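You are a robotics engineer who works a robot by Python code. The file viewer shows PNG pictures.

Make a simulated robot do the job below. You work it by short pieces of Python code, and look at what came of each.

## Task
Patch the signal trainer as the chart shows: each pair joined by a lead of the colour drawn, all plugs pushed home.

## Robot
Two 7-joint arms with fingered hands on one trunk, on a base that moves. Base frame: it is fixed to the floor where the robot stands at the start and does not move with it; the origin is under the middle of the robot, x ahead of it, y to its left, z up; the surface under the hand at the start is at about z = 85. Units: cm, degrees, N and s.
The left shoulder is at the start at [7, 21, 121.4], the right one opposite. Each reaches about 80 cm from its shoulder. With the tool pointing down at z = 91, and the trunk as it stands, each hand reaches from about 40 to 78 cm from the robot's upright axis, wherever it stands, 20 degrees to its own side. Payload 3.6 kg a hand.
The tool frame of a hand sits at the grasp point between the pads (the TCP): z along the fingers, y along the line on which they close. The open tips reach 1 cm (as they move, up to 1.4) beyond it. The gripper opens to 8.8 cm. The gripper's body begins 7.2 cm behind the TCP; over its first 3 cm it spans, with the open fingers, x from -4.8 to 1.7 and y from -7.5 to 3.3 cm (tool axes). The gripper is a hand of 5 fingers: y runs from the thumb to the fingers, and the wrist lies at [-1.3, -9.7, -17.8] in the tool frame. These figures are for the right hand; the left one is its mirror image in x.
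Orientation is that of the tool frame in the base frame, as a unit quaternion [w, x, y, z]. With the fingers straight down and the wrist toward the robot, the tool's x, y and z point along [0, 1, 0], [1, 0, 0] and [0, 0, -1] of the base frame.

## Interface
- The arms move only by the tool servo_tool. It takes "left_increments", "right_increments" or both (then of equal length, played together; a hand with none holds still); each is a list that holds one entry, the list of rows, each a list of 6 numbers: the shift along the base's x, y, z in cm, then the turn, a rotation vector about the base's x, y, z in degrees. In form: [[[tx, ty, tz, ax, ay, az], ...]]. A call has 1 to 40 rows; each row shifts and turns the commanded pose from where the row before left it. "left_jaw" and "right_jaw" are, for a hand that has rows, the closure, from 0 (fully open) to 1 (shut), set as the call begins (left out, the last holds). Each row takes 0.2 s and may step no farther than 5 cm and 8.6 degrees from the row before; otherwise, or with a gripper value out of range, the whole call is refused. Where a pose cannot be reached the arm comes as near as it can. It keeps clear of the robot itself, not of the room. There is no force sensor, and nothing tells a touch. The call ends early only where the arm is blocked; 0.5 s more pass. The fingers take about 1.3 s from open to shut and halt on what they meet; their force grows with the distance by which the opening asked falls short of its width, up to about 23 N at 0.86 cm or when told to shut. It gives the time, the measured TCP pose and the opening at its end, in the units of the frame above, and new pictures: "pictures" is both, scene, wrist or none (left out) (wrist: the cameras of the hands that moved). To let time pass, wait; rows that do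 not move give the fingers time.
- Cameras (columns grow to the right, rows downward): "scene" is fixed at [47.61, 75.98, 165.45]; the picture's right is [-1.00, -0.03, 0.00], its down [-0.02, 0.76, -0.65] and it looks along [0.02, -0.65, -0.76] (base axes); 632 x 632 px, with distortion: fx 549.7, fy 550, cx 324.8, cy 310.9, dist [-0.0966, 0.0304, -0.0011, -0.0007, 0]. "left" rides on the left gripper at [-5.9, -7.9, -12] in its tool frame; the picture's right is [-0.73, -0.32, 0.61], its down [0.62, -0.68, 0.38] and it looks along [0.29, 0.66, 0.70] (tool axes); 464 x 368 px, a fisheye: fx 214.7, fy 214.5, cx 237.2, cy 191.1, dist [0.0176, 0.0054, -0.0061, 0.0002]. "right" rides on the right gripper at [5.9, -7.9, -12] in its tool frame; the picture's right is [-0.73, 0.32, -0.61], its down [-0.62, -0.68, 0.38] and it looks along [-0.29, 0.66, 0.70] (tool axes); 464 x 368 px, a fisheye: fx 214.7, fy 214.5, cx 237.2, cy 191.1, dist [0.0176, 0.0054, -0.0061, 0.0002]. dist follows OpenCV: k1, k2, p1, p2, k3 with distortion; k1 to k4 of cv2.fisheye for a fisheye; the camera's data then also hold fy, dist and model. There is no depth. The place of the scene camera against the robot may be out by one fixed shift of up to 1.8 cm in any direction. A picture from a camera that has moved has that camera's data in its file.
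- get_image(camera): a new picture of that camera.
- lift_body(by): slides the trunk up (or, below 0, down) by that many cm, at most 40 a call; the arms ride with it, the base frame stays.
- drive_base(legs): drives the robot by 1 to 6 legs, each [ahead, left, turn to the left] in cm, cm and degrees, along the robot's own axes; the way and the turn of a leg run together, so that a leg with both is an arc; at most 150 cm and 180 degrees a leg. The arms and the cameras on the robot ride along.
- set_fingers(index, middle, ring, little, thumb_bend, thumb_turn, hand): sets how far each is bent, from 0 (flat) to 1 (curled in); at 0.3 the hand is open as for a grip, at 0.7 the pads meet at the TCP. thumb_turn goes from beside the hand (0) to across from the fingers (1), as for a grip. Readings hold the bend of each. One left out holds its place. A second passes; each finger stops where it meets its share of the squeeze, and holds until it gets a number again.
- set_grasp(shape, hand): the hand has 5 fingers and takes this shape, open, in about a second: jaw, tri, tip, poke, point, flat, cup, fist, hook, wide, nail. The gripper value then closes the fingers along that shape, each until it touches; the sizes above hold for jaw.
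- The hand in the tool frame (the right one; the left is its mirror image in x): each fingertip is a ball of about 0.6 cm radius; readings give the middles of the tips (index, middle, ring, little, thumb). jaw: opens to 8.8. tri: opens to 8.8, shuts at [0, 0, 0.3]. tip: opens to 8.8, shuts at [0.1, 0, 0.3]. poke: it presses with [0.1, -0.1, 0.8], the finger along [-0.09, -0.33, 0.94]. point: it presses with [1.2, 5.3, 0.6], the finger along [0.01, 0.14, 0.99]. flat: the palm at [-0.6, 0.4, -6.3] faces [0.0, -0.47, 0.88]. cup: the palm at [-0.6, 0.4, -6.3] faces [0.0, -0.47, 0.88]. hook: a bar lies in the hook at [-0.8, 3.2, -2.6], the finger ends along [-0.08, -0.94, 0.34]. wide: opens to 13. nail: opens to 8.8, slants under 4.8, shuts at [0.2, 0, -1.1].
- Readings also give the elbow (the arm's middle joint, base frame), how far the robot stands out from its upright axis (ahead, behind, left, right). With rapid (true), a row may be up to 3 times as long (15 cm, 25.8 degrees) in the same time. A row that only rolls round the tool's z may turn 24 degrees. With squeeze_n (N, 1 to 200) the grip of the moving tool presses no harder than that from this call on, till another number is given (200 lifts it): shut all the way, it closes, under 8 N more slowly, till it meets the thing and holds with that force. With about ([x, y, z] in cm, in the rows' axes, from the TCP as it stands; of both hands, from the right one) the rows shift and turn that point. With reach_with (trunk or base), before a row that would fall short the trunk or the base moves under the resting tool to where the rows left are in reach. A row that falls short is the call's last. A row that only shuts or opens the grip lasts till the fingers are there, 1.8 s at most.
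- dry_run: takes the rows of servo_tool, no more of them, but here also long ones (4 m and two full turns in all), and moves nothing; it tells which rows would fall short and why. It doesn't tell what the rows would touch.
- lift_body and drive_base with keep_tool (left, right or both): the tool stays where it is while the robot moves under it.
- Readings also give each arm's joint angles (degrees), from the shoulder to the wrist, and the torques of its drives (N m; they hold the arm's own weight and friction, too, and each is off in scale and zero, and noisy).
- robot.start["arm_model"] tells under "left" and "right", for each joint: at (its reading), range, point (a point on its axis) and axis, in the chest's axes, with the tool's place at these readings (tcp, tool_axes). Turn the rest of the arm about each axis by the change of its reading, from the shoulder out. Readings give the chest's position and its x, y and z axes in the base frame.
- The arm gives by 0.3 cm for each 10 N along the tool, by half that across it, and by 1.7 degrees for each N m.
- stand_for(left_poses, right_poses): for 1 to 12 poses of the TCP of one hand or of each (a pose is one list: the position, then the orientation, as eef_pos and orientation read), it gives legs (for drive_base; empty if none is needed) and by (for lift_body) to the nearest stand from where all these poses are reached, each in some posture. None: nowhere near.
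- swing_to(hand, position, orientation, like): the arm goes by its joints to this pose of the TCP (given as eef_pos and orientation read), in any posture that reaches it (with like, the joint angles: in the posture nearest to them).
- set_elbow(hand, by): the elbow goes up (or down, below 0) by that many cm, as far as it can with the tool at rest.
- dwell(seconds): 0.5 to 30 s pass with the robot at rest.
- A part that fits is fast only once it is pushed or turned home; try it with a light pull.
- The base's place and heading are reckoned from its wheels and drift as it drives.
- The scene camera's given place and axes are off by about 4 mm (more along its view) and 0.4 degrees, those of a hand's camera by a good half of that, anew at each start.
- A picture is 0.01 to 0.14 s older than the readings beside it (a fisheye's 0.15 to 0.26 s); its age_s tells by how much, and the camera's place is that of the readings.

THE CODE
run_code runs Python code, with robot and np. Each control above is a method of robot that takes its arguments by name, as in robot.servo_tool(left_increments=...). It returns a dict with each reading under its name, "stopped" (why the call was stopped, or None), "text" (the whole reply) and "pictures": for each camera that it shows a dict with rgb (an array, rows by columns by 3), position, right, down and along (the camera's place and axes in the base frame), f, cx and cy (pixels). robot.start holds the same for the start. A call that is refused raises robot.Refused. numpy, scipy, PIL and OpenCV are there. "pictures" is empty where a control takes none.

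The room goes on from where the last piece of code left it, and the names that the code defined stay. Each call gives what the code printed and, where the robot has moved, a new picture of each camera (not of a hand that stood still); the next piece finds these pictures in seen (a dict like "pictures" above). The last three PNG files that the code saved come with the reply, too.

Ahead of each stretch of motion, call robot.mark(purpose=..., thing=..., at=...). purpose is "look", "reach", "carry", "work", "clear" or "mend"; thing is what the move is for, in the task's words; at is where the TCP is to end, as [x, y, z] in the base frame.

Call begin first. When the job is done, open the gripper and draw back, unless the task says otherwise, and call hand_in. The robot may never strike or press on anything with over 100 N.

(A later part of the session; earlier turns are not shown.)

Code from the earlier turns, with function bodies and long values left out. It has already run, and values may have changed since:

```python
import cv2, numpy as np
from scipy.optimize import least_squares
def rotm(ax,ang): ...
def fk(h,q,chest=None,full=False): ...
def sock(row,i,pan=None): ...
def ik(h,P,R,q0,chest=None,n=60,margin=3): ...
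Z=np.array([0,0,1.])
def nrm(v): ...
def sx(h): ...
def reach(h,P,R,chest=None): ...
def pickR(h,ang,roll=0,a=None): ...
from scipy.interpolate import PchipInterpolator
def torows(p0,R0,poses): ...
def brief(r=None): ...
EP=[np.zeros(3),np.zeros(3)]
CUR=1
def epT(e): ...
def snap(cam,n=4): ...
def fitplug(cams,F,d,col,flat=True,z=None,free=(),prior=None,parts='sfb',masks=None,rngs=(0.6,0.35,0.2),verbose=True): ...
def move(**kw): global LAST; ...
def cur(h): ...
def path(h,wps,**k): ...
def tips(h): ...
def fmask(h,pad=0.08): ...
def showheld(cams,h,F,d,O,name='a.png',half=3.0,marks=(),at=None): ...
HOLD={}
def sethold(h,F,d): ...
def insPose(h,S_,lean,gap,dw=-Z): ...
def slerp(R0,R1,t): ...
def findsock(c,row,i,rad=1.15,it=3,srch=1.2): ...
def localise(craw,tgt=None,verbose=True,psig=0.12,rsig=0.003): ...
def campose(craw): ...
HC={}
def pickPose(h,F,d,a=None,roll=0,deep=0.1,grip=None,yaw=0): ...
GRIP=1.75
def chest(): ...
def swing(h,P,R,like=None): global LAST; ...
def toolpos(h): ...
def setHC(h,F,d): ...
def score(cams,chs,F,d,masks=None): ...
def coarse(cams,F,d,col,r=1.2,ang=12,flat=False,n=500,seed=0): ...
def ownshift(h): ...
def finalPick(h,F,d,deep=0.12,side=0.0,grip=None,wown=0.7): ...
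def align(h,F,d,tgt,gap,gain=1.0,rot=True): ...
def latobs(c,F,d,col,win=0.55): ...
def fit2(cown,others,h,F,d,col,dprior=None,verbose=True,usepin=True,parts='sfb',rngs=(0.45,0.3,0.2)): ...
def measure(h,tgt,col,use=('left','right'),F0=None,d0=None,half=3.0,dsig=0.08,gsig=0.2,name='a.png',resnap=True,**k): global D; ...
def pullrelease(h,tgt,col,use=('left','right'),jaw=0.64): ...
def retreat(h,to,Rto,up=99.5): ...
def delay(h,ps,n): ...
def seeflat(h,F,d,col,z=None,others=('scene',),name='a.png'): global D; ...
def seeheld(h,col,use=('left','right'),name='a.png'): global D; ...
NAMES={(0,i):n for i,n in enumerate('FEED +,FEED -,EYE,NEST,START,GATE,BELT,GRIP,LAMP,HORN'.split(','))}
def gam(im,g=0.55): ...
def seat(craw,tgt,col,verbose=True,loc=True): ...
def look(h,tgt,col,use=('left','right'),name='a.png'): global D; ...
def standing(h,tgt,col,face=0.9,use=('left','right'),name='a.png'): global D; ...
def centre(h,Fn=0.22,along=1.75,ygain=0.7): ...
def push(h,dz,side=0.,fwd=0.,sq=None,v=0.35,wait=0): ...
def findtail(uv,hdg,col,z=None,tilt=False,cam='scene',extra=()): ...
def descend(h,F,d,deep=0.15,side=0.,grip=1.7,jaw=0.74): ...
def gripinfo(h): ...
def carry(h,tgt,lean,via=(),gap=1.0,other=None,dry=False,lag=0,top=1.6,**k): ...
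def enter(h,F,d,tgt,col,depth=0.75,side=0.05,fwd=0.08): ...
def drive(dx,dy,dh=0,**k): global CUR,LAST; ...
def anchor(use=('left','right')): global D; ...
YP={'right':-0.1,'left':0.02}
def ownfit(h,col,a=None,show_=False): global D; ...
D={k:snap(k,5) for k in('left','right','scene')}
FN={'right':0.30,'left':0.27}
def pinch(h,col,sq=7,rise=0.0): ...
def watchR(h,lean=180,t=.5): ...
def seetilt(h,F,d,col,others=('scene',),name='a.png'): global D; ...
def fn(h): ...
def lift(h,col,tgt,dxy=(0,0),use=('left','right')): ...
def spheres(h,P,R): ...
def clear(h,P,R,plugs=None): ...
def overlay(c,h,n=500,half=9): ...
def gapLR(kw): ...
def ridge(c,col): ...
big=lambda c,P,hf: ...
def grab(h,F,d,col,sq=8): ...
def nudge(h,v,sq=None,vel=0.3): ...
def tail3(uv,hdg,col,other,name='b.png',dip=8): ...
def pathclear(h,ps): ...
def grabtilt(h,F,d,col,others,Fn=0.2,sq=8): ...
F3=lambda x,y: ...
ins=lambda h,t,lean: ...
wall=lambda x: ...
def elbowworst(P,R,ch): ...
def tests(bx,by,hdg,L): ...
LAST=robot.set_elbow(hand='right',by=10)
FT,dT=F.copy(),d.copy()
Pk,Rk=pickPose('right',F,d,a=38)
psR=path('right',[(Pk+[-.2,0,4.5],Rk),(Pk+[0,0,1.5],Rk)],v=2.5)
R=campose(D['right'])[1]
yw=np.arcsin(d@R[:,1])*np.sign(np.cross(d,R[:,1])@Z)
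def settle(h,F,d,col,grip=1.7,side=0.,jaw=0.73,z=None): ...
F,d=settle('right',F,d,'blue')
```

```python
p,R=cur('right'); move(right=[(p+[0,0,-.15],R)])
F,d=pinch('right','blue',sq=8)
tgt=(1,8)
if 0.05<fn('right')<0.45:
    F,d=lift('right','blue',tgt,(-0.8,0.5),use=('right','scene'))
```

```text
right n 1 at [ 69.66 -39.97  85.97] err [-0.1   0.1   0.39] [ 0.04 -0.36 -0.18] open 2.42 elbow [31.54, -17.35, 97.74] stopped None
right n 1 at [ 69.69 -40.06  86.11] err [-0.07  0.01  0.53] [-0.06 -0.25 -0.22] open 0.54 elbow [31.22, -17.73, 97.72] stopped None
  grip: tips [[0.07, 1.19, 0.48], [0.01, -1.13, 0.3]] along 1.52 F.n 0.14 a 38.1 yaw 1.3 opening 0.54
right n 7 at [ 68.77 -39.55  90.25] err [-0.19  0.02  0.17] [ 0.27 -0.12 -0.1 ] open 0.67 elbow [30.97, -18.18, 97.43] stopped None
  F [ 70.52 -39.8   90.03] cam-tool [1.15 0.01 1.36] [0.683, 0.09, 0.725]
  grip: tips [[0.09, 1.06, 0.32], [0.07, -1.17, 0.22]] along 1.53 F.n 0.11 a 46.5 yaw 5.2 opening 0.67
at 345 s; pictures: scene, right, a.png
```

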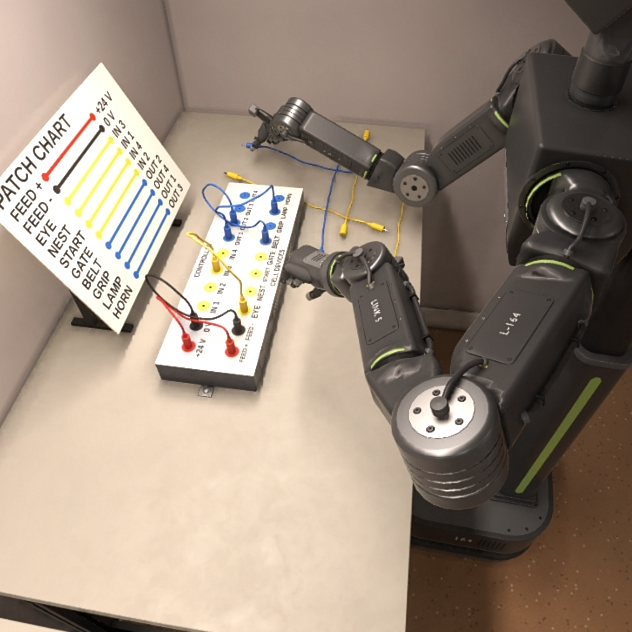

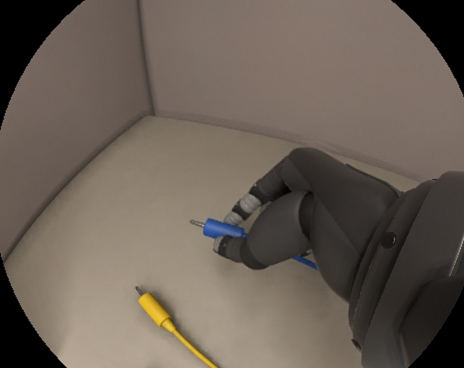

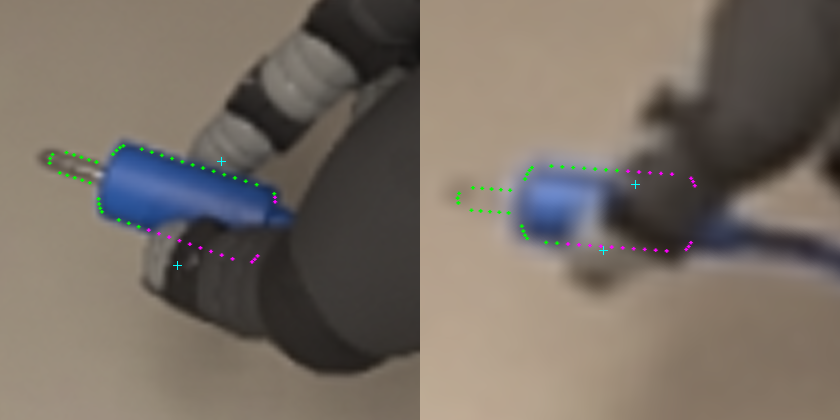

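```python
F,d=ownfit('right','blue',a=36,show_=True)
def carryR(h,tgt,lean,via,gap=1.0,top=1.6,other=None,lag=0,dry=False,**k):
    Ph,Rh=insPose(h,sock(*tgt),lean,gap)
    ps=path(h,[(np.array(q,float),r(Rh)) for q,r in via]+[(Ph+[0,0,top],Rh),(Ph,Rh)],**k); kw={h:ps}
    if other is not None: kw[other[0]]=delay(other[0],other[1],len(ps)+lag-len(other[1]))
    if dry: pathclear(h,ps[::3]+[ps[-1]])
    if move(dry=True,**kw) and not dry:
        robot.mark(purpose="carry",thing="plug to "+NAMES[tgt],at=Ph.tolist()); move(**kw); print('  q',LAST[h+'_joint angles']); return True
    return False
for lean in (205,210,215):
    P,R=insPose('right',sock(*tgt),lean,-1.4); print(lean,clear('right',P,R),reach('right',P,R,chest()),elbowworst(P,R,chest()))
via=[((64,-32,97),lambda Rh:slerp(pickR('right',55),Rh,.12)),((64.5,-23,100),lambda Rh:slerp(pickR('right',112),Rh,.6))]
carryR('right',tgt,210,via,v=3.0,w=7.5,dry=True)
```

```text
grip: tips [[0.09, 1.06, 0.32], [0.07, -1.17, 0.22]] along 1.60 F.n 0.18 a 46.9 yaw 5.2 opening 0.67
205 panel 0.86 tI | table 6.60 pI tips 5.83 6.17 | plug 1.38 mI-(0, 8) (array([  95.61,   24.42, -141.09,   57.34,   10.13,   52.25,   10.12]), np.float64(0.005773035388179701)) 19.10037441164294
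210 panel 0.86 tI | table 6.60 pI tips 5.83 6.17 | plug 1.46 mI-(0, 8) (array([  92.99,   23.18, -138.47,   51.28,    6.28,   59.15,    9.48]), np.float64(0.0078648287554607)) 20.481720233490954
215 panel 0.86 tI | table 6.60 pI tips 5.83 6.17 | plug 1.62 mI-(0, 8) (array([  90.19,   21.24, -136.  ,   44.21,    3.05,   66.54,    8.21]), np.float64(0.01659293598155843)) 22.250621444680583
[ 68.6 -39.2  90.5] panel 9.46 cuff | table 4.92 pL tips 4.55 4.51 | plug 12.72 wrist-(0, 8)
[ 66.7 -37.   92.9] panel 10.06 iT | table 7.30 pL tips 7.07 6.78 | plug 16.43 cam-(0, 8)
[ 65.  -34.9  95. ] panel 9.74 tT | table 9.00 tI tips 9.34 8.79 | plug 16.89 iT-(0, 8)
[ 64.1 -32.7  96.6] panel 9.28 tT | table 9.00 tI tips 11.05 10.28 | plug 15.94 tT-(0, 8)
[ 64.  -30.7  97.7] panel 8.83 tT | table 9.00 tI tips 12.31 11.11 | plug 14.73 tT-(0, 8)
[ 64.1 -28.9  98.6] panel 8.65 tT | table 9.00 tI tips 13.41 11.84 | plug 13.81 tT-(0, 8)
[ 64.2 -27.1  99.3] panel 8.60 tT | table 9.00 tI tips 14.20 12.53 | plug 12.03 tI-(0, 8)
[ 64.3 -25.1  99.8] panel 8.55 tT | table 9.00 tI tips 14.60 13.12 | plug 10.19 tI-(0, 8)
[ 64.5 -22.7 100. ] panel 8.53 tT | table 9.00 tI tips 14.55 13.48 | plug 8.23 tI-(0, 8)
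[ 66.7 -18.8  99.1] panel 7.88 tT | table 9.00 tI tips 13.44 12.85 | plug 6.27 tI-(0, 8)
[ 69.  -15.7  96.6] panel 5.65 tI | table 9.00 tI tips 10.62 10.79 | plug 3.04 tI-(1, 7)
[ 69.1 -15.6  94.3] panel 3.26 tI | table 9.00 pI tips 8.23 8.57 | plug 2.05 tI-(1, 7)
dry: 33 rows; right hand would fall short: row 5, 6, 7, 8, 9, 10, 11, 12, 13, 14, 15, 16, 17, 18, 19, 20, 21, 22, 23, 24, 25, 26, 27, 28, 29, 30, 31, 32, 33 (row 5: the arm would meet the robot's body; short by 1.1 cm and 7.0 degrees; another posture of the arm reaches the last pose; with reach_with the robot looks for a place from which the rows are in reach)
right fingertips at the last pose, as now bent (base frame): [[68.2, -15.2, 94.0], [66.4, -17.5, 98.3], [67.0, -17.2, 99.7], [67.3, -17.0, 100.8], [69.4, -17.0, 94.4]]
at 345 s; pictures: scene, a.png
```

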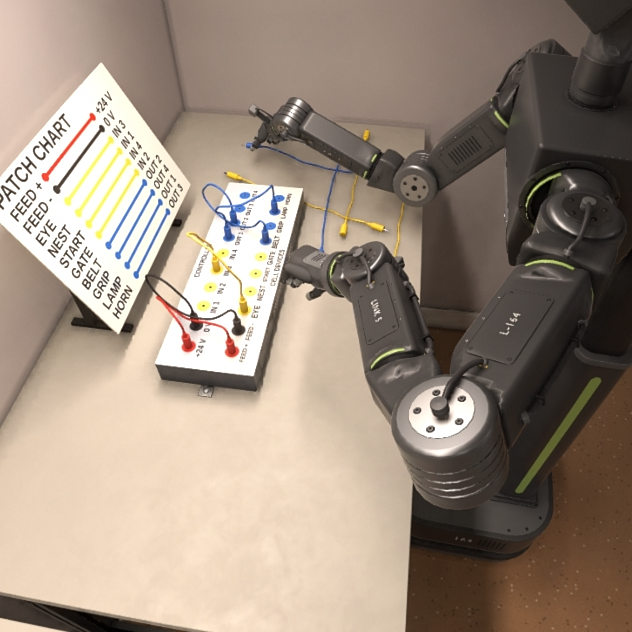

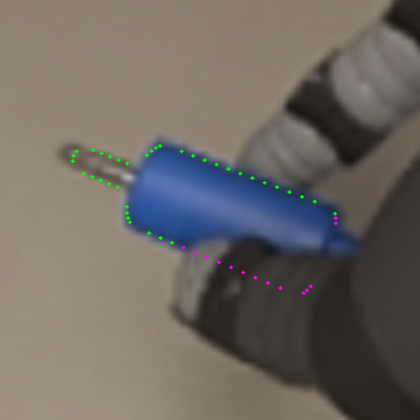

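```python
def seta(h,a,yaw=0):
    Ft,dt=HC[h]; G=Ft-GRIP*dt; dn=nrm([sx(h)*np.cos(np.radians(a)),np.sin(np.radians(yaw)),np.sin(np.radians(a))]); HC[h]=(G+GRIP*dn,dn)
seta('right',37); F,d=ownfit('right','blue',a=37,show_=True)
Ph,Rh=insPose('right',sock(*tgt),208,1.0); p,R=cur('right')
ae=lambda v:(int(np.degrees(np.arctan2(v[1],v[0]))%360),int(np.degrees(np.arcsin(v[2]))))
for t in np.linspace(0,1,7):
    Rt=slerp(R,Rh,t); print(round(t,2),'exit',ae(-Rt@HOLD['right'][1]),'hand',ae(-Rt[:,2]),'thumb',ae(-Rt[:,1]))
for nm,via in [('slerp',[((67,-33,97),lambda Rh:slerp(R,Rh,.4)),((66,-23,100),lambda Rh:slerp(R,Rh,.85))]),
  ('mid',[((68,-33,97),lambda Rh:slerp(pickR('right',30),Rh,.3)),((66,-23,100),lambda Rh:slerp(pickR('right',90),Rh,.75))]),
  ('mid2',[((68,-33,97),lambda Rh:slerp(pickR('right',15),Rh,.35)),((66,-23,100),lambda Rh:slerp(pickR('right',60),Rh,.8))])]:
    print(nm); ps=path('right',[(np.array(q,float),r(Rh)) for q,r in via]+[(Ph+[0,0,1.6],Rh),(Ph,Rh)],v=3,w=7.5); move(right=ps,dry=True)
```

```text
grip: tips [[0.09, 1.06, 0.32], [0.07, -1.17, 0.22]] along 1.56 F.n 0.16 a 37.0 yaw -1.0 opening 0.67
0.0 exit (175, 0) hand (174, 52) thumb (84, 0)
0.17 exit (157, 7) hand (182, 56) thumb (64, 17)
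0.33 exit (143, 19) hand (193, 57) thumb (40, 29)
0.5 exit (130, 35) hand (204, 54) thumb (10, 34)
0.67 exit (119, 52) hand (210, 49) thumb (340, 29)
0.83 exit (110, 70) hand (210, 43) thumb (316, 16)
code195:5: RuntimeWarning: invalid value encountered in arcsin
  ae=lambda v:(int(np.degrees(np.arctan2(v[1],v[0]))%360),int(np.degrees(np.arcsin(v[2]))))
Traceback (most recent call last):
  File "code195", line 7, in <module>
    Rt=slerp(R,Rh,t); print(round(t,2),'exit',ae(-Rt@HOLD['right'][1]),'hand',ae(-Rt[:,2]),'thumb',ae(-Rt[:,1]))
                                              ~~^^^^^^^^^^^^^^^^^^^^^^
  File "code195", line 5, in <lambda>
    ae=lambda v:(int(np.degrees(np.arctan2(v[1],v[0]))%360),int(np.degrees(np.arcsin(v[2]))))
                                                            ~~~^^^^^^^^^^^^^^^^^^^^^^^^^^^^^
ValueError: cannot convert float NaN to integer
at 345 s; pictures: a.png
```

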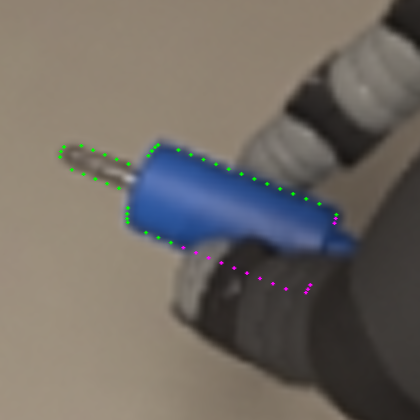

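```python
p,R0=cur('right')
via=[((67,-34,97),lambda Rh:slerp(R0,Rh,.4)),((66.5,-24,100),lambda Rh:slerp(R0,Rh,.85))]
carryR('right',tgt,210,via,v=3.0,w=7.5,dry=True)
```

```text
[ 68.8 -39.4  90.5] panel 9.71 cuff | table 5.04 pL tips 4.53 4.68 | plug 12.64 wrist-(0, 8)
[ 68.  -37.8  93.3] panel 10.99 iT | table 7.99 pR tips 6.85 7.88 | plug 16.20 pa4-(0, 8)
[ 67.3 -35.8  95.7] panel 11.14 tT | table 9.00 tI tips 8.86 10.57 | plug 17.89 dL-(0, 8)
[ 66.9 -33.5  97.3] panel 10.92 tT | table 9.00 tI tips 10.30 12.36 | plug 16.09 pL-(0, 8)
[ 66.7 -31.1  98.6] panel 9.37 tI | table 9.00 tI tips 11.60 13.66 | plug 14.66 pL-(0, 8)
[ 66.6 -28.2  99.6] panel 8.45 tI | table 9.00 tI tips 12.80 14.49 | plug 12.75 tI-(0, 8)
[ 66.5 -24.3 100. ] panel 8.63 tI | table 9.00 tI tips 13.60 14.59 | plug 9.29 pI-(0, 8)
[ 68.9 -16.1  97. ] panel 6.06 tI | table 9.00 tI tips 11.03 11.15 | plug 3.59 tI-(1, 7)
[ 69.2 -15.6  94.3] panel 3.39 tT | table 8.98 pI tips 8.43 8.36 | plug 1.86 tI-(1, 7)
dry: 24 rows; right hand would fall short: row 15, 16, 17, 18, 19, 21 (row 15: joint 3, 6 at its end (1 is at the shoulder); short by 1.0 cm and 7.0 degrees; another posture of the arm reaches the last pose; with reach_with the robot looks for a place from which the rows are in reach)
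right fingertips at the last pose, as now bent (base frame): [[68.3, -15.1, 94.0], [65.9, -17.9, 97.7], [66.4, -18.0, 99.1], [66.6, -18.0, 100.2], [69.3, -17.1, 94.2]]
at 345 s; pictures: scene
```

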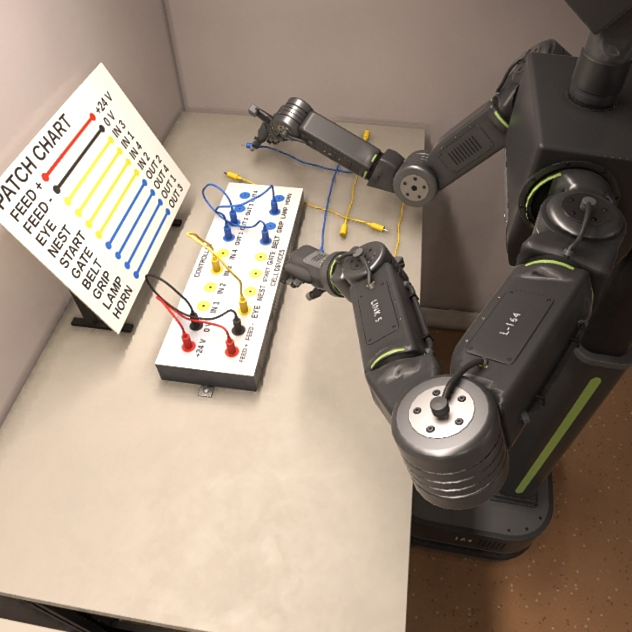

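```python
def dry(h,ps):
    Rz=epT(EP[CUR])[0]; rows=torows(*cur(h),ps); rows=np.c_[rows[:,:3]@Rz,rows[:,3:]@Rz]
    t=robot.dry_run(**{h+'_increments':[rows.tolist()]})['text']; 
    return 'OK' if t.startswith('every') else t.split('\n')[0].replace('hand would fall short: ','').split('; another')[0]
Ph,Rh=insPose('right',sock(*tgt),208,1.0)
for l2 in (180,192):
  R2=insPose('right',sock(*tgt),l2,1.0)[1]
  for x1,x2 in [(67,66),(64,62),(62,60)]:
    for t1 in (.35,.55):
        ps=path('right',[(np.array([x1,-34,98.]),slerp(R0,R2,t1)),(np.array([x2,-23,100.5]),R2),(Ph+[0,0,1.6],Rh),(Ph,Rh)],v=3,w=7.5)
        print(l2,x1,x2,t1,len(ps),dry('right',ps))
for x1,x2 in [(70,68),(71,70)]:
    for h1 in (40,60):
        ps=path('right',[(np.array([x1,-34,98.]),pickR('right',h1)),(np.array([x2,-24,101.]),slerp(pickR('right',112),Rh,.6)),(Ph+[0,0,1.6],Rh),(Ph,Rh)],v=3,w=7.8)
        print('yaw',x1,x2,h1,len(ps),dry('right',ps))
```

```text
180 67 66 0.35 30 right row 6, 7, 8, 9, 10, 11, 12, 13, 14, 15, 16, 17, 18, 19, 20, 21, 22, 23, 24, 25, 26, 27 (row 6: the arm would meet the robot's body; short by 0.4 cm and 3.0 degrees
180 67 66 0.55 30 right row 26, 27, 28, 29 (row 26: joint 3, 6 at its end (1 is at the shoulder); short by 2.5 cm and 8.0 degrees
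180 64 62 0.35 30 right row 6, 7, 8, 9, 10, 11, 12, 13, 14, 15, 16, 17, 18, 19, 20, 21, 22, 23, 24, 25 (row 6: the arm would meet the robot's body; short by 1.3 cm and 7.0 degrees
180 64 62 0.55 30 right row 8, 9, 10, 11, 12, 13, 14, 15, 16, 17, 18, 19, 20, 21, 22, 23, 24, 25, 26 (row 8: the arm would meet the robot's body; short by 0.5 cm and 4.0 degrees
180 62 60 0.35 30 right row 5, 6, 7, 8, 9, 10, 11, 12, 13, 14, 15, 16, 17, 18, 19, 20, 21, 22, 23, 24, 25 (row 5: the arm would meet the robot's body; short by 0.9 cm and 5.0 degrees
180 62 60 0.55 30 right row 7, 8, 9, 10, 11, 12, 13, 14, 15, 16, 17, 18, 19, 20, 21, 22, 23, 24, 25 (row 7: the arm would meet the robot's body; short by 0.7 cm and 6.0 degrees
192 67 66 0.35 28 right row 6, 7, 8, 9, 10, 11, 12, 13, 14, 15, 16, 17, 18, 19, 20, 21, 22, 23, 24, 25, 26 (row 6: the arm would meet the robot's body; short by 0.7 cm and 4.0 degrees
192 67 66 0.55 28 right row 22, 24, 26 (row 22: joint 3, 6 at its end (1 is at the shoulder); short by 0.6 cm and 5.0 degrees
192 64 62 0.35 29 right row 5, 6, 7, 8, 9, 10, 11, 12, 13, 14, 15, 16, 17, 18, 19, 20, 21, 22, 23, 24, 25 (row 5: the arm would meet the robot's body; short by 0.5 cm and 3.0 degrees
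192 64 62 0.55 29 right row 22, 24, 26 (row 22: joint 3, 6 at its end (1 is at the shoulder); short by 0.7 cm and 5.0 degrees
192 62 60 0.35 29 right row 5, 6, 7, 8, 9, 10, 11, 12, 13, 14, 15, 16, 17, 18, 19, 20, 21, 22, 23, 24 (row 5: the arm would meet the robot's body; short by 1.2 cm and 6.0 degrees
192 62 60 0.55 29 right row 7, 8, 9, 10, 11, 12, 13, 14, 15, 16, 17, 18, 19, 20, 21, 22, 23, 24 (row 7: the arm would meet the robot's body; short by 0.9 cm and 7.0 degrees
yaw 70 68 40 31 right row 6, 7, 8, 9, 10, 11, 12, 13, 14, 15, 16, 17, 18, 19, 20, 21, 22, 23, 24, 25, 26, 27, 28, 29, 30, 31 (row 6: the arm would meet the robot's body; short by 0.9 cm and 6.0 degrees
yaw 70 68 60 32 right row 6, 7, 8, 9, 10, 11, 12, 13, 14, 15, 16, 17, 18, 19, 20, 21, 22, 23, 24, 25, 26, 27, 28, 29, 30, 31 (row 6: joint 5, 7 at its end (1 is at the shoulder); short by 0.3 cm and 3.0 degrees
yaw 71 70 40 31 right row 7, 8, 9, 10, 11, 12, 13, 14, 15, 16, 17, 18, 19, 20, 21, 22, 23, 24, 25, 26, 27, 28, 29, 30, 31 (row 7: joint 5, 7 at its end (1 is at the shoulder); short by 0.8 cm and 8.0 degrees
yaw 71 70 60 32 right row 7, 8, 9, 10, 11, 12, 13, 14, 15, 16, 17, 18, 19, 20, 21, 22, 23, 24, 25, 26, 27, 28, 29, 30, 31 (row 7: joint 5, 7 at its end (1 is at the shoulder); short by 0.8 cm and 7.0 degrees
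at 345 s; pictures: scene
```

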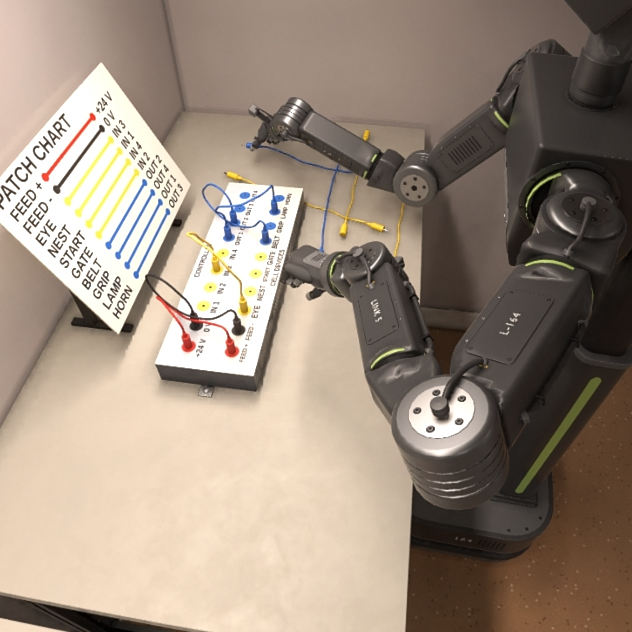

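```python
for lean in (200,205,210):
  Ph,Rh=insPose('right',sock(*tgt),lean,1.0)
  for l2 in (192,lean):
    R2=insPose('right',sock(*tgt),l2,1.0)[1]
    for x1,y1,z1,t1,x2,z2 in [(67,-34,98,.55,66,100.5),(66,-38,97,.65,64,99.5),(68,-38,96,.7,66,99)]:
      for n in (None,38):
        ps=path('right',[(np.array([x1,y1,z1],float),slerp(R0,R2,t1)),(np.array([x2,-24,z2]),R2),(Ph+[0,0,1.6],Rh),(Ph,Rh)],v=3,w=7.5,n=n)
        print(lean,l2,x1,t1,len(ps),dry('right',ps)[:110])
```

```text
200 192 67 0.55 28 right row 22, 24 (row 22: joint 3, 6 at its end (1 is at the shoulder); short by 0.6 cm and 5.0 degrees
200 192 67 0.55 38 right row 30, 32 (row 30: joint 3, 6 at its end (1 is at the shoulder); short by 0.5 cm and 4.0 degrees
200 192 66 0.65 29 right row 22, 24 (row 22: joint 3, 6 at its end (1 is at the shoulder); short by 1.0 cm and 5.0 degrees
200 192 66 0.65 38 right row 29, 32 (row 29: joint 3, 6 at its end (1 is at the shoulder); short by 0.7 cm and 4.0 degrees
200 192 68 0.7 28 right row 16, 17, 25 (row 16: joint 3, 6 at its end (1 is at the shoulder); short by 0.5 cm and 8.0 degrees
200 192 68 0.7 38 right row 23, 33 (row 23: joint 3, 6 at its end (1 is at the shoulder); short by 0.3 cm and 6.0 degrees
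200 200 67 0.55 28 right row 17, 18, 20, 22 (row 17: joint 3, 6 at its end (1 is at the shoulder); short by 0.8 cm and 7.0 degree
200 200 67 0.55 38 right row 24, 26, 29 (row 24: joint 3, 6 at its end (1 is at the shoulder); short by 0.7 cm and 5.0 degrees
200 200 66 0.65 28 right row 15, 16, 18, 22 (row 15: joint 3, 6 at its end (1 is at the shoulder); short by 0.4 cm and 6.0 degree
200 200 66 0.65 38 right row 20, 24, 29 (row 20: joint 3, 6 at its end (1 is at the shoulder); short by 0.3 cm and 5.0 degrees
200 200 68 0.7 27 right row 13, 14, 15, 16, 17 (row 13: joint 3, 6 at its end (1 is at the shoulder); short by 0.3 cm and 4.0 de
200 200 68 0.7 38 right row 25 (row 25: joint 3, 6 at its end (1 is at the shoulder); short by 0.5 cm and 3.0 degrees
205 192 67 0.55 28 right row 22, 24, 27 (row 22: joint 3, 6 at its end (1 is at the shoulder); short by 0.6 cm and 5.0 degrees
205 192 67 0.55 38 right row 30, 32, 35 (row 30: joint 3, 6 at its end (1 is at the shoulder); short by 0.5 cm and 4.0 degrees
205 192 66 0.65 29 right row 22, 24, 27 (row 22: joint 3, 6 at its end (1 is at the shoulder); short by 1.0 cm and 5.0 degrees
205 192 66 0.65 38 right row 29, 32 (row 29: joint 3, 6 at its end (1 is at the shoulder); short by 0.7 cm and 4.0 degrees
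205 192 68 0.7 28 right row 16, 17, 24, 27 (row 16: joint 3, 6 at its end (1 is at the shoulder); short by 0.5 cm and 8.0 degree
205 192 68 0.7 38 right row 23, 33 (row 23: joint 3, 6 at its end (1 is at the shoulder); short by 0.3 cm and 6.0 degrees
205 205 67 0.55 27 right row 15, 16, 17, 18, 19, 21 (row 15: joint 3, 6 at its end (1 is at the shoulder); short by 0.8 cm and 8.
205 205 67 0.55 38 right row 21, 24, 26, 28, 30 (row 21: joint 3, 6 at its end (1 is at the shoulder); short by 0.3 cm and 3.0 de
205 205 66 0.65 27 right row 14, 15, 16, 18, 21 (row 14: joint 3, 6 at its end (1 is at the shoulder); short by 0.4 cm and 6.0 de
205 205 66 0.65 38 right row 19, 24, 27, 30 (row 19: joint 3, 6 at its end (1 is at the shoulder); short by 0.3 cm and 5.0 degree
205 205 68 0.7 27 right row 12, 13, 14, 15, 16, 17, 22 (row 12: joint 3, 6 at its end (1 is at the shoulder); short by 0.2 cm an
205 205 68 0.7 38 right row 24, 29 (row 24: joint 3, 6 at its end (1 is at the shoulder); short by 0.4 cm and 3.0 degrees
210 192 67 0.55 28 right row 22, 24, 26 (row 22: joint 3, 6 at its end (1 is at the shoulder); short by 0.6 cm and 5.0 degrees
210 192 67 0.55 38 right row 30, 32, 34, 36 (row 30: joint 3, 6 at its end (1 is at the shoulder); short by 0.5 cm and 4.0 degree
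210 192 66 0.65 29 right row 23, 25, 27 (row 23: joint 3, 6 at its end (1 is at the shoulder); short by 2.1 cm and 8.0 degrees
210 192 66 0.65 38 right row 29, 32, 34, 37 (row 29: joint 3, 6 at its end (1 is at the shoulder); short by 0.7 cm and 4.0 degree
210 192 68 0.7 28 right row 16, 17, 24, 26 (row 16: joint 3, 6 at its end (1 is at the shoulder); short by 0.5 cm and 8.0 degree
210 192 68 0.7 38 right row 23, 33, 35 (row 23: joint 3, 6 at its end (1 is at the shoulder); short by 0.3 cm and 6.0 degrees
210 210 67 0.55 27 right row 14, 15, 16, 17, 18, 19, 20, 21, 22 (row 14: joint 3, 6 at its end (1 is at the shoulder); short by 0
210 210 67 0.55 38 right row 19, 21, 24, 25, 26, 27, 29, 31 (row 19: joint 3, 6 at its end (1 is at the shoulder); short by 0.3 c
210 210 66 0.65 27 right row 13, 14, 15, 16, 17, 18, 20, 22 (row 13: joint 3, 6 at its end (1 is at the shoulder); short by 0.5 c
210 210 66 0.65 38 right row 18, 23, 25, 27, 29, 31 (row 18: joint 3, 6 at its end (1 is at the shoulder); short by 0.3 cm and 5.
210 210 68 0.7 27 right row 12, 13, 14, 15, 16, 17, 19, 22 (row 12: joint 3, 6 at its end (1 is at the shoulder); short by 0.4 c
210 210 68 0.7 38 right row 24, 26, 30 (row 24: joint 3, 6 at its end (1 is at the shoulder); short by 0.4 cm and 3.0 degrees
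at 345 s; pictures: scene
```

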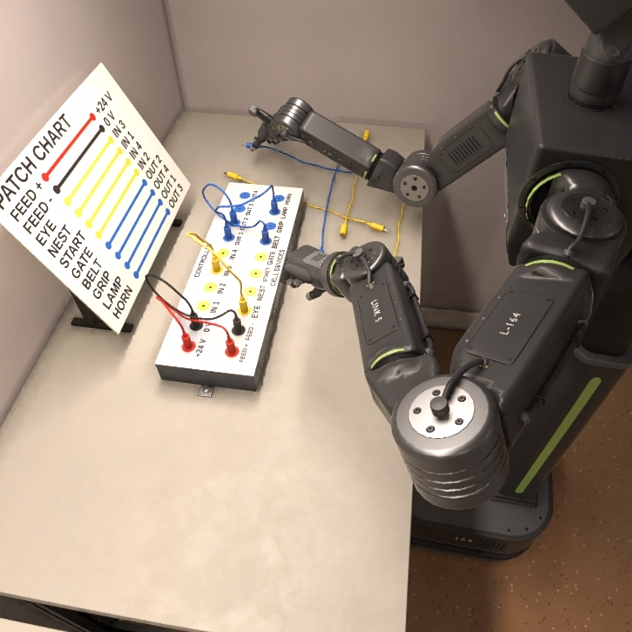

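```python
Ph,Rh=insPose('right',sock(*tgt),208,1.0); ch=chest(); q0=np.array(LAST['right_joint angles'])
def simswing(h,qa,qb,n=9):
    for t in np.linspace(0,1,n):
        q=qa+(qb-qa)*t; p_,r_,pts,axs=fk(h,q,ch,True); print('%.2f'%t,p_.round(1),'elbow',pts[3].round(0),'exit',ae(-r_@HOLD[h][1]*.999),clear(h,p_,r_))
Pa=cur('right')[0]+[-1,3,7]; Ra=slerp(R0,Rh,.2)
qa,e=ik('right',Pa,Ra,q0,ch); print(qa.round(),e)
for seed in ([93,23,-138,51,6,59,9],[70,35,-90,60,50,65,-40]):
  for Pb in (Ph+[-3,-6,6],):
    qb,e=ik('right',Pb,Rh,seed,ch); print('qb',qb.round(),e); simswing('right',qa,qb)
print('from here'); simswing('right',q0,qb)
```

```text
[ 61. -20.  50.  70. 114.  78. -93.] 0.6374493598895907
qb [ 104.   42. -136.   70.    9.   55.    7.] 0.001615548029282285
0.00 [ 68.4 -37.   96.9] elbow [ 41. -10. 109.] exit (154, 8) panel 12.39 tT | table 9.00 tI tips 10.27 11.56 | plug 18.16 pa4-(0, 8)
0.12 [ 69.3 -43.9 118.6] elbow [ 42. -14. 112.] exit (146, -16) panel 31.26 pa4 | table 9.00 tI tips 32.80 32.56 | plug 30.60 wrist-(0, 8)
0.25 [ 66.6 -40.8 139.6] elbow [ 43. -17. 115.] exit (152, -46) panel 41.08 wrist | table 9.00 tI tips 54.49 53.19 | plug 37.35 wrist-(0, 8)
0.38 [ 63.  -28.9 153.6] elbow [ 43. -20. 117.] exit (199, -62) panel 43.98 wrist | table 9.00 tI tips 68.92 67.23 | plug 39.75 wrist-(0, 8)
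0.50 [ 61.5 -13.6 156.8] elbow [ 42. -23. 120.] exit (241, -41) panel 42.05 wrist | table 9.00 tI tips 72.16 70.54 | plug 37.95 wrist-(0, 8)
0.62 [ 63.6  -1.6 149. ] elbow [ 41. -26. 122.] exit (247, -8) panel 36.78 wrist | table 9.00 tI tips 64.24 62.89 | plug 32.74 wrist-(0, 8)
0.75 [ 67.6   1.4 133.7] elbow [ 39. -30. 123.] exit (243, 25) panel 29.48 cam | table 9.00 tI tips 48.69 47.66 | plug 25.45 cam-(1, 6)
0.88 [ 69.8  -6.1 116. ] elbow [ 36. -33. 124.] exit (235, 58) panel 18.45 cam | table 9.00 tI tips 30.59 29.96 | plug 15.31 cam-(0, 8)
1.00 [ 66.2 -21.6 100.3] elbow [ 33. -37. 125.] exit (105, 87) panel 9.39 tT | table 9.00 tI tips 14.43 14.36 | plug 7.40 pI-(0, 8)
qb [ 101.   44. -131.   70.    5.   55.   10.] 0.0015129764880551487
0.00 [ 68.4 -37.   96.9] elbow [ 41. -10. 109.] exit (154, 8) panel 12.39 tT | table 9.00 tI tips 10.27 11.56 | plug 18.16 pa4-(0, 8)
0.12 [ 68.9 -44.4 118.1] elbow [ 42. -14. 112.] exit (145, -16) panel 30.99 pa4 | table 9.00 tI tips 32.35 32.10 | plug 30.38 wrist-(0, 8)
0.25 [ 66.1 -41.8 138.9] elbow [ 42. -17. 114.] exit (150, -46) panel 40.55 wrist | table 9.00 tI tips 53.84 52.56 | plug 36.97 wrist-(0, 8)
0.38 [ 62.5 -30.4 153.1] elbow [ 42. -20. 117.] exit (197, -63) panel 43.57 wrist | table 9.00 tI tips 68.40 66.74 | plug 39.38 wrist-(0, 8)
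0.50 [ 61.2 -15.2 156.6] elbow [ 42. -24. 119.] exit (240, -42) panel 41.92 wrist | table 9.00 tI tips 71.98 70.41 | plug 37.74 wrist-(0, 8)
0.62 [ 63.4  -3.1 149.2] elbow [ 41. -27. 121.] exit (246, -9) panel 36.95 wrist | table 9.00 tI tips 64.42 63.11 | plug 32.83 wrist-(0, 8)
0.75 [ 67.6   0.3 134.1] elbow [ 39. -30. 123.] exit (242, 25) panel 29.85 cam | table 9.00 tI tips 49.06 48.06 | plug 25.79 cam-(1, 7)
0.88 [ 69.8  -6.7 116.3] elbow [ 36. -34. 124.] exit (235, 58) panel 18.73 cam | table 9.00 tI tips 30.89 30.27 | plug 15.73 cam-(0, 8)
1.00 [ 66.2 -21.6 100.3] elbow [ 32. -37. 124.] exit (95, 87) panel 9.39 tT | table 9.00 tI tips 14.43 14.36 | plug 7.40 pI-(0, 8)
from here
0.00 [ 68.5 -39.6  90.6] elbow [ 31. -18.  97.] exit (175, -1) panel 9.61 cuff | table 5.03 pL tips 4.64 4.65 | plug 12.68 wrist-(0, 8)
0.12 [ 73.9 -39.  106.2] elbow [ 34. -20. 101.] exit (177, -13) panel 16.54 wrist | table 9.00 tI tips 21.10 19.52 | plug 14.51 wrist-(0, 8)
0.25 [ 76.1 -33.6 121.1] elbow [ 36. -23. 104.] exit (189, -25) panel 21.11 wrist | table 9.00 tI tips 36.71 33.95 | plug 17.31 wrist-(0, 8)
0.38 [ 75.5 -24.1 131.6] elbow [ 38. -25. 108.] exit (212, -29) panel 22.90 wrist | table 9.00 tI tips 47.60 44.32 | plug 18.76 wrist-(0, 8)
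0.50 [ 73.6 -13.5 134.9] elbow [ 38. -28. 112.] exit (232, -16) panel 22.55 wrist | table 9.00 tI tips 51.00 47.82 | plug 18.42 wrist-(0, 8)
0.62 [ 71.9  -5.6 130.8] elbow [ 38. -30. 115.] exit (243, 6) panel 21.03 wrist | table 9.00 tI tips 46.60 43.96 | plug 16.98 wrist-(0, 8)
0.75 [ 70.8  -3.8 121.4] elbow [ 37. -33. 119.] exit (246, 33) panel 18.05 cam | table 9.00 tI tips 36.66 34.78 | plug 14.37 cam-(0, 8)
0.88 [ 69.5  -9.5 110.1] elbow [ 35. -35. 122.] exit (244, 62) panel 13.14 cam | table 9.00 tI tips 24.81 23.81 | plug 11.42 cam-(0, 8)
1.00 [ 66.2 -21.6 100.3] elbow [ 32. -37. 124.] exit (95, 87) panel 9.39 tT | table 9.00 tI tips 14.43 14.36 | plug 7.40 pI-(0, 8)
at 345 s; pictures: none, as the robot has not moved
```

```python
for Pb,lean in [(Ph+[-3,-6,6],208),(np.array([62,-26,99.]),195),(np.array([58,-24,99.]),180)]:
    Rb=insPose('right',sock(*tgt),lean,1.0)[1]
    qb,e=ik('right',Pb,Rb,[40,50,-50,80,135,-40,-135],ch); print('qb',qb.round(),e); simswing('right',q0,qb,7)
print(ik('right',Ph-[0,0,2.4],Rh,[40,40,-50,60,135,-50,-135],ch))
```

```text
qb [  60.   46.  -57.   70.  126.  -68. -139.] 0.002493789638839079
0.00 [ 68.5 -39.6  90.6] elbow [ 31. -18.  97.] exit (175, -1) panel 9.61 cuff | table 5.03 pL tips 4.64 4.65 | plug 12.68 wrist-(0, 8)
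0.17 [ 75.8 -39.5 103.3] elbow [ 32. -21.  99.] exit (197, -7) panel 14.10 wrist | table 9.00 tI tips 18.37 16.42 | plug 14.82 wrist-(0, 8)
0.33 [ 79.9 -34.2 113. ] elbow [ 33. -25. 101.] exit (217, 1) panel 16.78 wrist | table 9.00 tI tips 28.89 25.53 | plug 16.73 wrist-(0, 8)
0.50 [ 80.7 -26.5 116.9] elbow [ 33. -29. 104.] exit (230, 20) panel 18.38 wrist | table 9.00 tI tips 32.96 29.39 | plug 16.99 cam-(0, 8)
0.67 [ 78.7 -20.2 114.6] elbow [ 33. -32. 106.] exit (237, 44) panel 15.98 cam | table 9.00 tI tips 30.12 27.50 | plug 14.41 cam-(0, 8)
0.83 [ 73.8 -18.3 107.9] elbow [ 31. -35. 109.] exit (239, 67) panel 13.40 cam | table 9.00 tI tips 22.67 21.50 | plug 14.66 pI-(1, 7)
1.00 [ 66.2 -21.6 100.3] elbow [ 29. -38. 112.] exit (75, 87) panel 9.39 tT | table 9.00 tI tips 14.43 14.36 | plug 7.40 pI-(0, 8)
qb [  51.   61.  -55.   87.  127.  -53. -133.] 0.00043099935650407924
0.00 [ 68.5 -39.6  90.6] elbow [ 31. -18.  97.] exit (175, -1) panel 9.61 cuff | table 5.03 pL tips 4.64 4.65 | plug 12.68 wrist-(0, 8)
0.17 [ 73.9 -41.9 103.6] elbow [ 31. -23.  99.] exit (194, -7) panel 14.85 wrist | table 9.00 tI tips 18.68 16.72 | plug 16.20 wrist-(0, 8)
0.33 [ 76.8 -38.2 113.5] elbow [ 31. -27. 101.] exit (212, 0) panel 17.87 wrist | table 9.00 tI tips 29.36 26.00 | plug 18.76 wrist-(0, 8)
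0.50 [ 77.4 -31.7 117.4] elbow [ 30. -32. 103.] exit (224, 19) panel 19.53 wrist | table 9.00 tI tips 33.39 29.80 | plug 18.34 cam-(0, 8)
0.67 [ 75.4 -25.8 114.7] elbow [ 28. -35. 106.] exit (229, 42) panel 16.33 cam | table 9.00 tI tips 30.29 27.59 | plug 16.11 cam-(0, 8)
0.83 [ 70.4 -23.7 107.5] elbow [ 26. -39. 109.] exit (231, 66) panel 14.22 cam | table 9.00 tI tips 22.30 21.03 | plug 16.08 pI-(0, 8)
1.00 [ 62. -26.  99.] elbow [ 22. -41. 112.] exit (69, 87) panel 8.19 tI | table 9.00 tI tips 13.15 13.09 | plug 9.29 pI-(0, 8)
qb [  50.   73.  -64.  110.  112.  -26. -107.] 0.00036264254766223624
0.00 [ 68.5 -39.6  90.6] elbow [ 31. -18.  97.] exit (175, -1) panel 9.61 cuff | table 5.03 pL tips 4.64 4.65 | plug 12.68 wrist-(0, 8)
0.17 [ 72.4 -43.1 106.4] elbow [ 31. -23.  99.] exit (190, -10) panel 16.64 wrist | table 9.00 tI tips 21.51 19.50 | plug 17.67 wrist-(0, 8)
0.33 [ 74.1 -38.9 118.2] elbow [ 30. -29. 101.] exit (207, -4) panel 20.41 wrist | table 9.00 tI tips 34.13 30.71 | plug 20.72 wrist-(0, 8)
0.50 [ 73.9 -30.9 122.4] elbow [ 28. -34. 104.] exit (219, 13) panel 21.78 wrist | table 9.00 tI tips 38.50 34.79 | plug 20.91 cam-(0, 8)
0.67 [ 71.7 -24.1 118.6] elbow [ 25. -38. 108.] exit (225, 37) panel 19.01 cam | table 9.00 tI tips 34.28 31.37 | plug 17.11 cam-(0, 8)
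0.83 [ 66.7 -21.6 109.4] elbow [ 22. -41. 111.] exit (226, 63) panel 14.46 cam | table 9.00 tI tips 24.37 22.89 | plug 16.37 pI-(0, 8)
1.00 [ 58. -24.  99.] elbow [ 17. -44. 115.] exit (62, 87) panel 8.18 tI | table 9.00 tI tips 13.15 13.09 | plug 8.38 tI-(0, 8)
(array([  55.59,   33.33,  -58.14,   58.91,  121.53,  -62.88, -146.14]), np.float64(0.0010351836532457798))
at 345 s; pictures: none, as the robot has not moved
```

```python
def design(h,qa,qb,pts_,n=12):
    ts=np.linspace(0,1,len(pts_)); fp=PchipInterpolator(ts,np.array(pts_,float)); out=[]
    for t in np.linspace(0,1,n+1)[1:]:
        qr=qa+(qb-qa)*t
        def res(x):
            q=qr.copy(); q[:4]+=x; return np.r_[fk(h,q,ch,True)[0]-fp(t),x*[.01,.03,.06,.01]]
        x=least_squares(res,np.zeros(4)).x; q=qr.copy(); q[:4]+=x; p_,r_,pts,axs=fk(h,q,ch,True); out.append((p_,r_,q,pts[3]))
    return out
Pb=np.array([65,-24,100.]); Rb=insPose('right',sock(*tgt),203,1.0)[1]
qb,e=ik('right',Pb,Rb,[40,50,-50,80,135,-40,-135],ch)
for mid in [(72,-36,101),(70,-36,105),(68,-36,108)]:
    o=design('right',q0,qb,[cur('right')[0],mid,Pb]); print(mid)
    for p_,r_,q,el in o[1::2]: print('  ',p_.round(0),q.round(),el.round(),ae(-r_@HOLD['right'][1]*.999),ae(-r_[:,2]),clear('right',p_,r_))
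    ps=path('right',[(a,b) for a,b,_,_ in o[:-1]]+[(Pb,Rb),(Ph+[0,0,1.6],Rh),(Ph,Rh)],v=3,w=7.5); print(len(ps),dry('right',ps) if len(ps)<=40 else 'long')
```

```text
(72, -36, 101)
   [ 71. -39.  95.] [  26.    8.    2.   82.  141.   43. -100.] [ 28. -21.  96.] (196, -2) (164, 41) panel 8.21 wrist | table 9.00 tI tips 10.44 8.58 | plug 11.62 wrist-(0, 8)
   [ 72. -38.  99.] [  22.   22.   -8.   84.  138.   22. -108.] [ 24. -27.  96.] (215, 11) (161, 32) panel 8.79 cam | table 9.00 tI tips 15.13 11.98 | plug 11.08 cam-(0, 8)
   [ 72. -36. 101.] [  26.   37.  -19.   82.  135.    1. -115.] [ 23. -34. 100.] (227, 35) (165, 27) panel 8.51 cam | table 9.00 tI tips 16.70 13.61 | plug 13.75 cam-(0, 8)
   [ 71. -33. 101.] [  34.   48.  -31.   78.  132.  -21. -123.] [ 23. -38. 105.] (235, 57) (173, 26) panel 11.69 cam | table 9.00 tI tips 16.16 14.08 | plug 18.05 mI-(0, 8)
   [ 69. -29. 101.] [  45.   52.  -44.   77.  129.  -42. -130.] [ 24. -39. 109.] (243, 75) (185, 30) panel 10.67 tI | table 9.00 tI tips 15.31 14.39 | plug 13.48 pI-(0, 8)
   [ 65. -24. 100.] [  57.   51.  -56.   75.  126.  -64. -137.] [ 27. -39. 112.] (67, 87) (202, 37) panel 9.18 tI | table 9.00 tI tips 14.15 14.09 | plug 8.47 pI-(0, 8)
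33 OK
(70, -36, 105)
   [ 70. -39.  98.] [  23.    9.    2.   88.  141.   43. -100.] [ 26. -21.  95.] (197, -4) (163, 38) panel 9.33 wrist | table 9.00 tI tips 12.74 10.75 | plug 12.71 wrist-(0, 8)
   [ 70. -38. 103.] [  20.   25.   -7.   91.  138.   22. -108.] [ 22. -28.  96.] (215, 10) (161, 27) panel 11.07 cam | table 9.00 tI tips 18.79 15.47 | plug 12.68 cam-(0, 8)
   [ 70. -36. 105.] [  23.   42.  -18.   89.  135.    1. -115.] [ 21. -36. 101.] (225, 36) (165, 23) panel 11.29 cam | table 9.00 tI tips 20.72 17.62 | plug 15.89 cam-(0, 8)
   [ 69. -33. 105.] [  34.   53.  -31.   85.  132.  -21. -123.] [ 21. -39. 107.] (229, 59) (173, 23) panel 14.50 cam | table 9.00 tI tips 19.94 18.03 | plug 19.56 mI-(0, 8)
   [ 68. -29. 104.] [  46.   56.  -44.   82.  129.  -42. -130.] [ 23. -40. 110.] (230, 76) (186, 27) panel 13.37 tI | table 9.00 tI tips 18.05 17.29 | plug 14.69 pI-(0, 8)
   [ 65. -24. 100.] [  57.   51.  -56.   75.  126.  -64. -137.] [ 27. -39. 112.] (67, 87) (202, 37) panel 9.18 tI | table 9.00 tI tips 14.15 14.09 | plug 8.47 pI-(0, 8)
33 OK
(68, -36, 108)
   [ 69. -39.  99.] [  22.    9.    2.   91.  141.   43. -100.] [ 25. -21.  95.] (197, -6) (163, 35) panel 10.29 wrist | table 9.00 tI tips 14.46 12.38 | plug 13.60 wrist-(0, 8)
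   [ 68. -38. 106.] [  18.   27.   -6.   96.  138.   22. -108.] [ 21. -29.  96.] (215, 9) (161, 24) panel 12.80 cam | table 9.00 tI tips 21.53 18.10 | plug 14.19 cam-(0, 8)
   [ 68. -36. 108.] [  21.   47.  -16.   95.  135.    1. -115.] [ 19. -37. 103.] (223, 37) (165, 19) panel 13.61 cam | table 9.00 tI tips 23.71 20.67 | plug 18.05 cam-(0, 8)
   [ 67. -33. 107.] [  33.   59.  -30.   91.  132.  -21. -123.] [ 19. -41. 109.] (223, 61) (173, 21) panel 17.00 cam | table 9.00 tI tips 22.50 20.81 | plug 20.74 pI-(0, 8)
   [ 66. -29. 105.] [  46.   59.  -43.   86.  129.  -42. -130.] [ 22. -41. 111.] (220, 76) (186, 26) panel 14.96 tI | table 9.00 tI tips 19.64 19.03 | plug 15.48 pI-(0, 8)
   [ 65. -24. 100.] [  57.   51.  -56.   75.  126.  -64. -137.] [ 27. -39. 112.] (67, 87) (202, 37) panel 9.18 tI | table 9.00 tI tips 14.15 14.09 | plug 8.47 pI-(0, 8)
33 OK
at 345 s; pictures: scene
```

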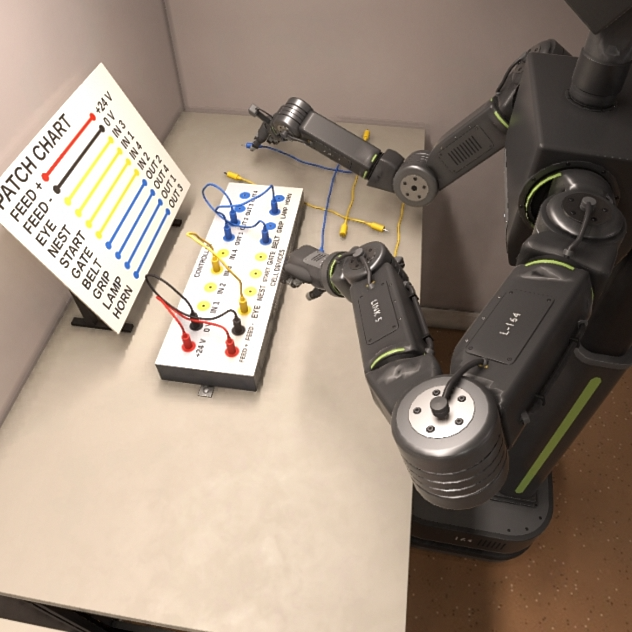

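```python
o=design('right',q0,qb,[cur('right')[0],(71,-36,102),Pb])
ps=path('right',[(a,b) for a,b,_,_ in o[:-1]]+[(Pb,Rb),(Ph+[0,0,1.6],Rh),(Ph,Rh)],v=3,w=7.5)
if dry('right',ps)=='OK':
    robot.mark(purpose="carry",thing="blue plug to OUT3",at=Ph.tolist()); move(right=ps); brief()
    F,d=measure('right',tgt,'blue')
```

```text
right n 33 at [ 69.04 -15.52  94.19] err [-0.12  0.05 -0.08] [ 0.26  0.34 -0.39] open 0.46 elbow [31.66, -32.8, 106.62] stopped None
t 352.3 stopped None base [8.92, 7.58, -10.0] chest z 121.64
left [53.83, 14.23, 98.8] open 2.65 q [87.7, 70.4, -110.6, 142.7, 15.5, -45.3, 69.0] elbow [37.65, 52.41, 120.27]
right [68.59, -16.06, 94.19] open 0.46 q [51.8, 33.2, -46.9, 64.8, 111.9, -66.9, -138.3] elbow [31.66, -32.8, 106.62]
  own n 22 med 0.13 sd [0.01 0.02 0.03] [1.13 0.7 ]
    right p0.4:+0.02 p0.6:+0.02 p0.9:-0.04 p1.2:+0.01
    left b-2.5:+0.03 b-0.7:-0.04 b-0.5:-0.03 b-0.3:+0.02 b-0.1:+0.04 p0.5:-0.00 p0.7:-0.02 p0.8:-0.00 p1.0:+0.01 p1.1:+0.01 p1.3:+0.02
  cam-tool [ 1.03 -0.06  1.64] [0.696, -0.03, 0.718] | TIP-SOCKET [0.63 0.36 1.03] face 2.41 tilt [7.96 3.63]
  grip: tips [[0.08, 0.86, 0.31], [0.03, -1.25, 0.22]] along 1.66 F.n 0.39 a 45.9 yaw -1.7 opening 0.46
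at 353 s; pictures: scene, right, a.png
```

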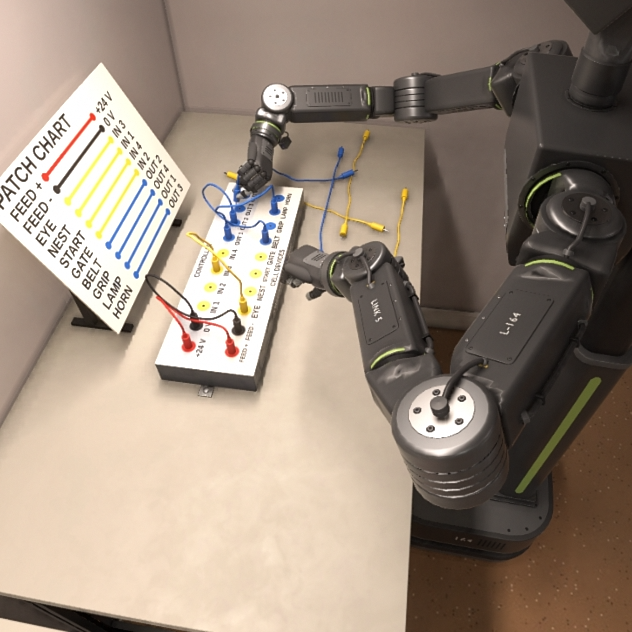

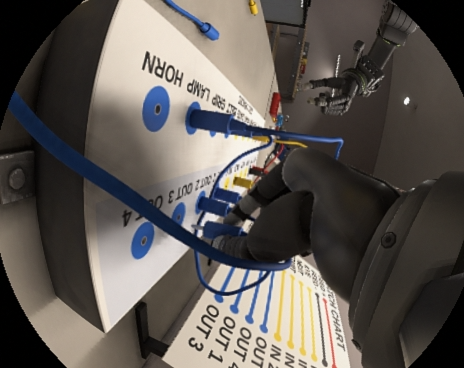

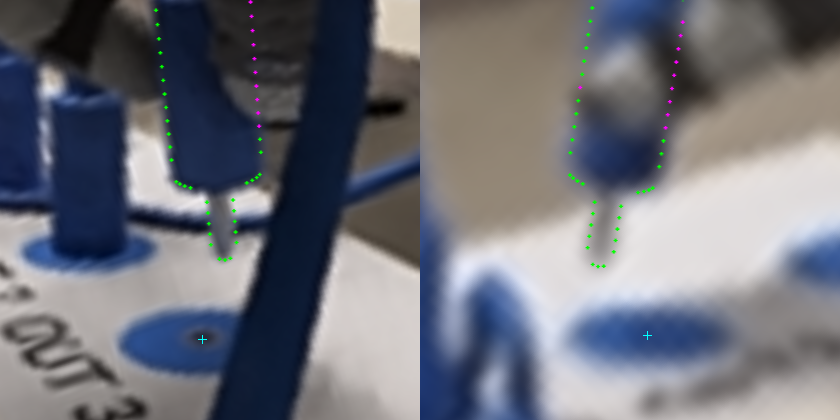

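```python
ps=path('right',[align('right',F,d,tgt,0.5,.85)],v=.4,w=3); print(dry('right',ps))
move(right=ps); print(LAST['right_joint angles'])
F,d=measure('right',tgt,'blue',dsig=.04,gsig=.1)
```

```text
OK
right n 4 at [ 68.76 -15.87  93.95] err [-0.15 -0.12  0.11] [ 0.06  0.16 -0.08] open 0.46 elbow [32.9, -32.42, 107.83] stopped None
[55.8, 31.9, -50.0, 61.4, 109.5, -71.0, -132.6]
  own n 18 med 0.19 sd [0.01 0.02 0.03] [1.18 0.74]
    right p0.4:+0.01 p0.6:+0.01 p0.7:+0.01 p0.9:+0.01 p1.0:-0.31 p1.2:-0.31
    left b-0.9:-0.04 b-0.7:+0.01 b-0.5:-0.00 b-0.3:+0.01 b-0.1:+0.05 p0.5:-0.02 p0.7:-0.02 p0.8:-0.01 p1.0:-0.00 p1.1:+0.01 p1.3:+0.05
  cam-tool [ 1.02 -0.02  1.66] [0.676, -0.013, 0.736] | TIP-SOCKET [0.17 0.   0.54] face 1.93 tilt [2.22 1.96]
  grip: tips [[0.08, 0.86, 0.31], [0.03, -1.25, 0.22]] along 1.67 F.n 0.37 a 47.4 yaw -0.7 opening 0.46
at 354 s; pictures: scene, right, a.png
```

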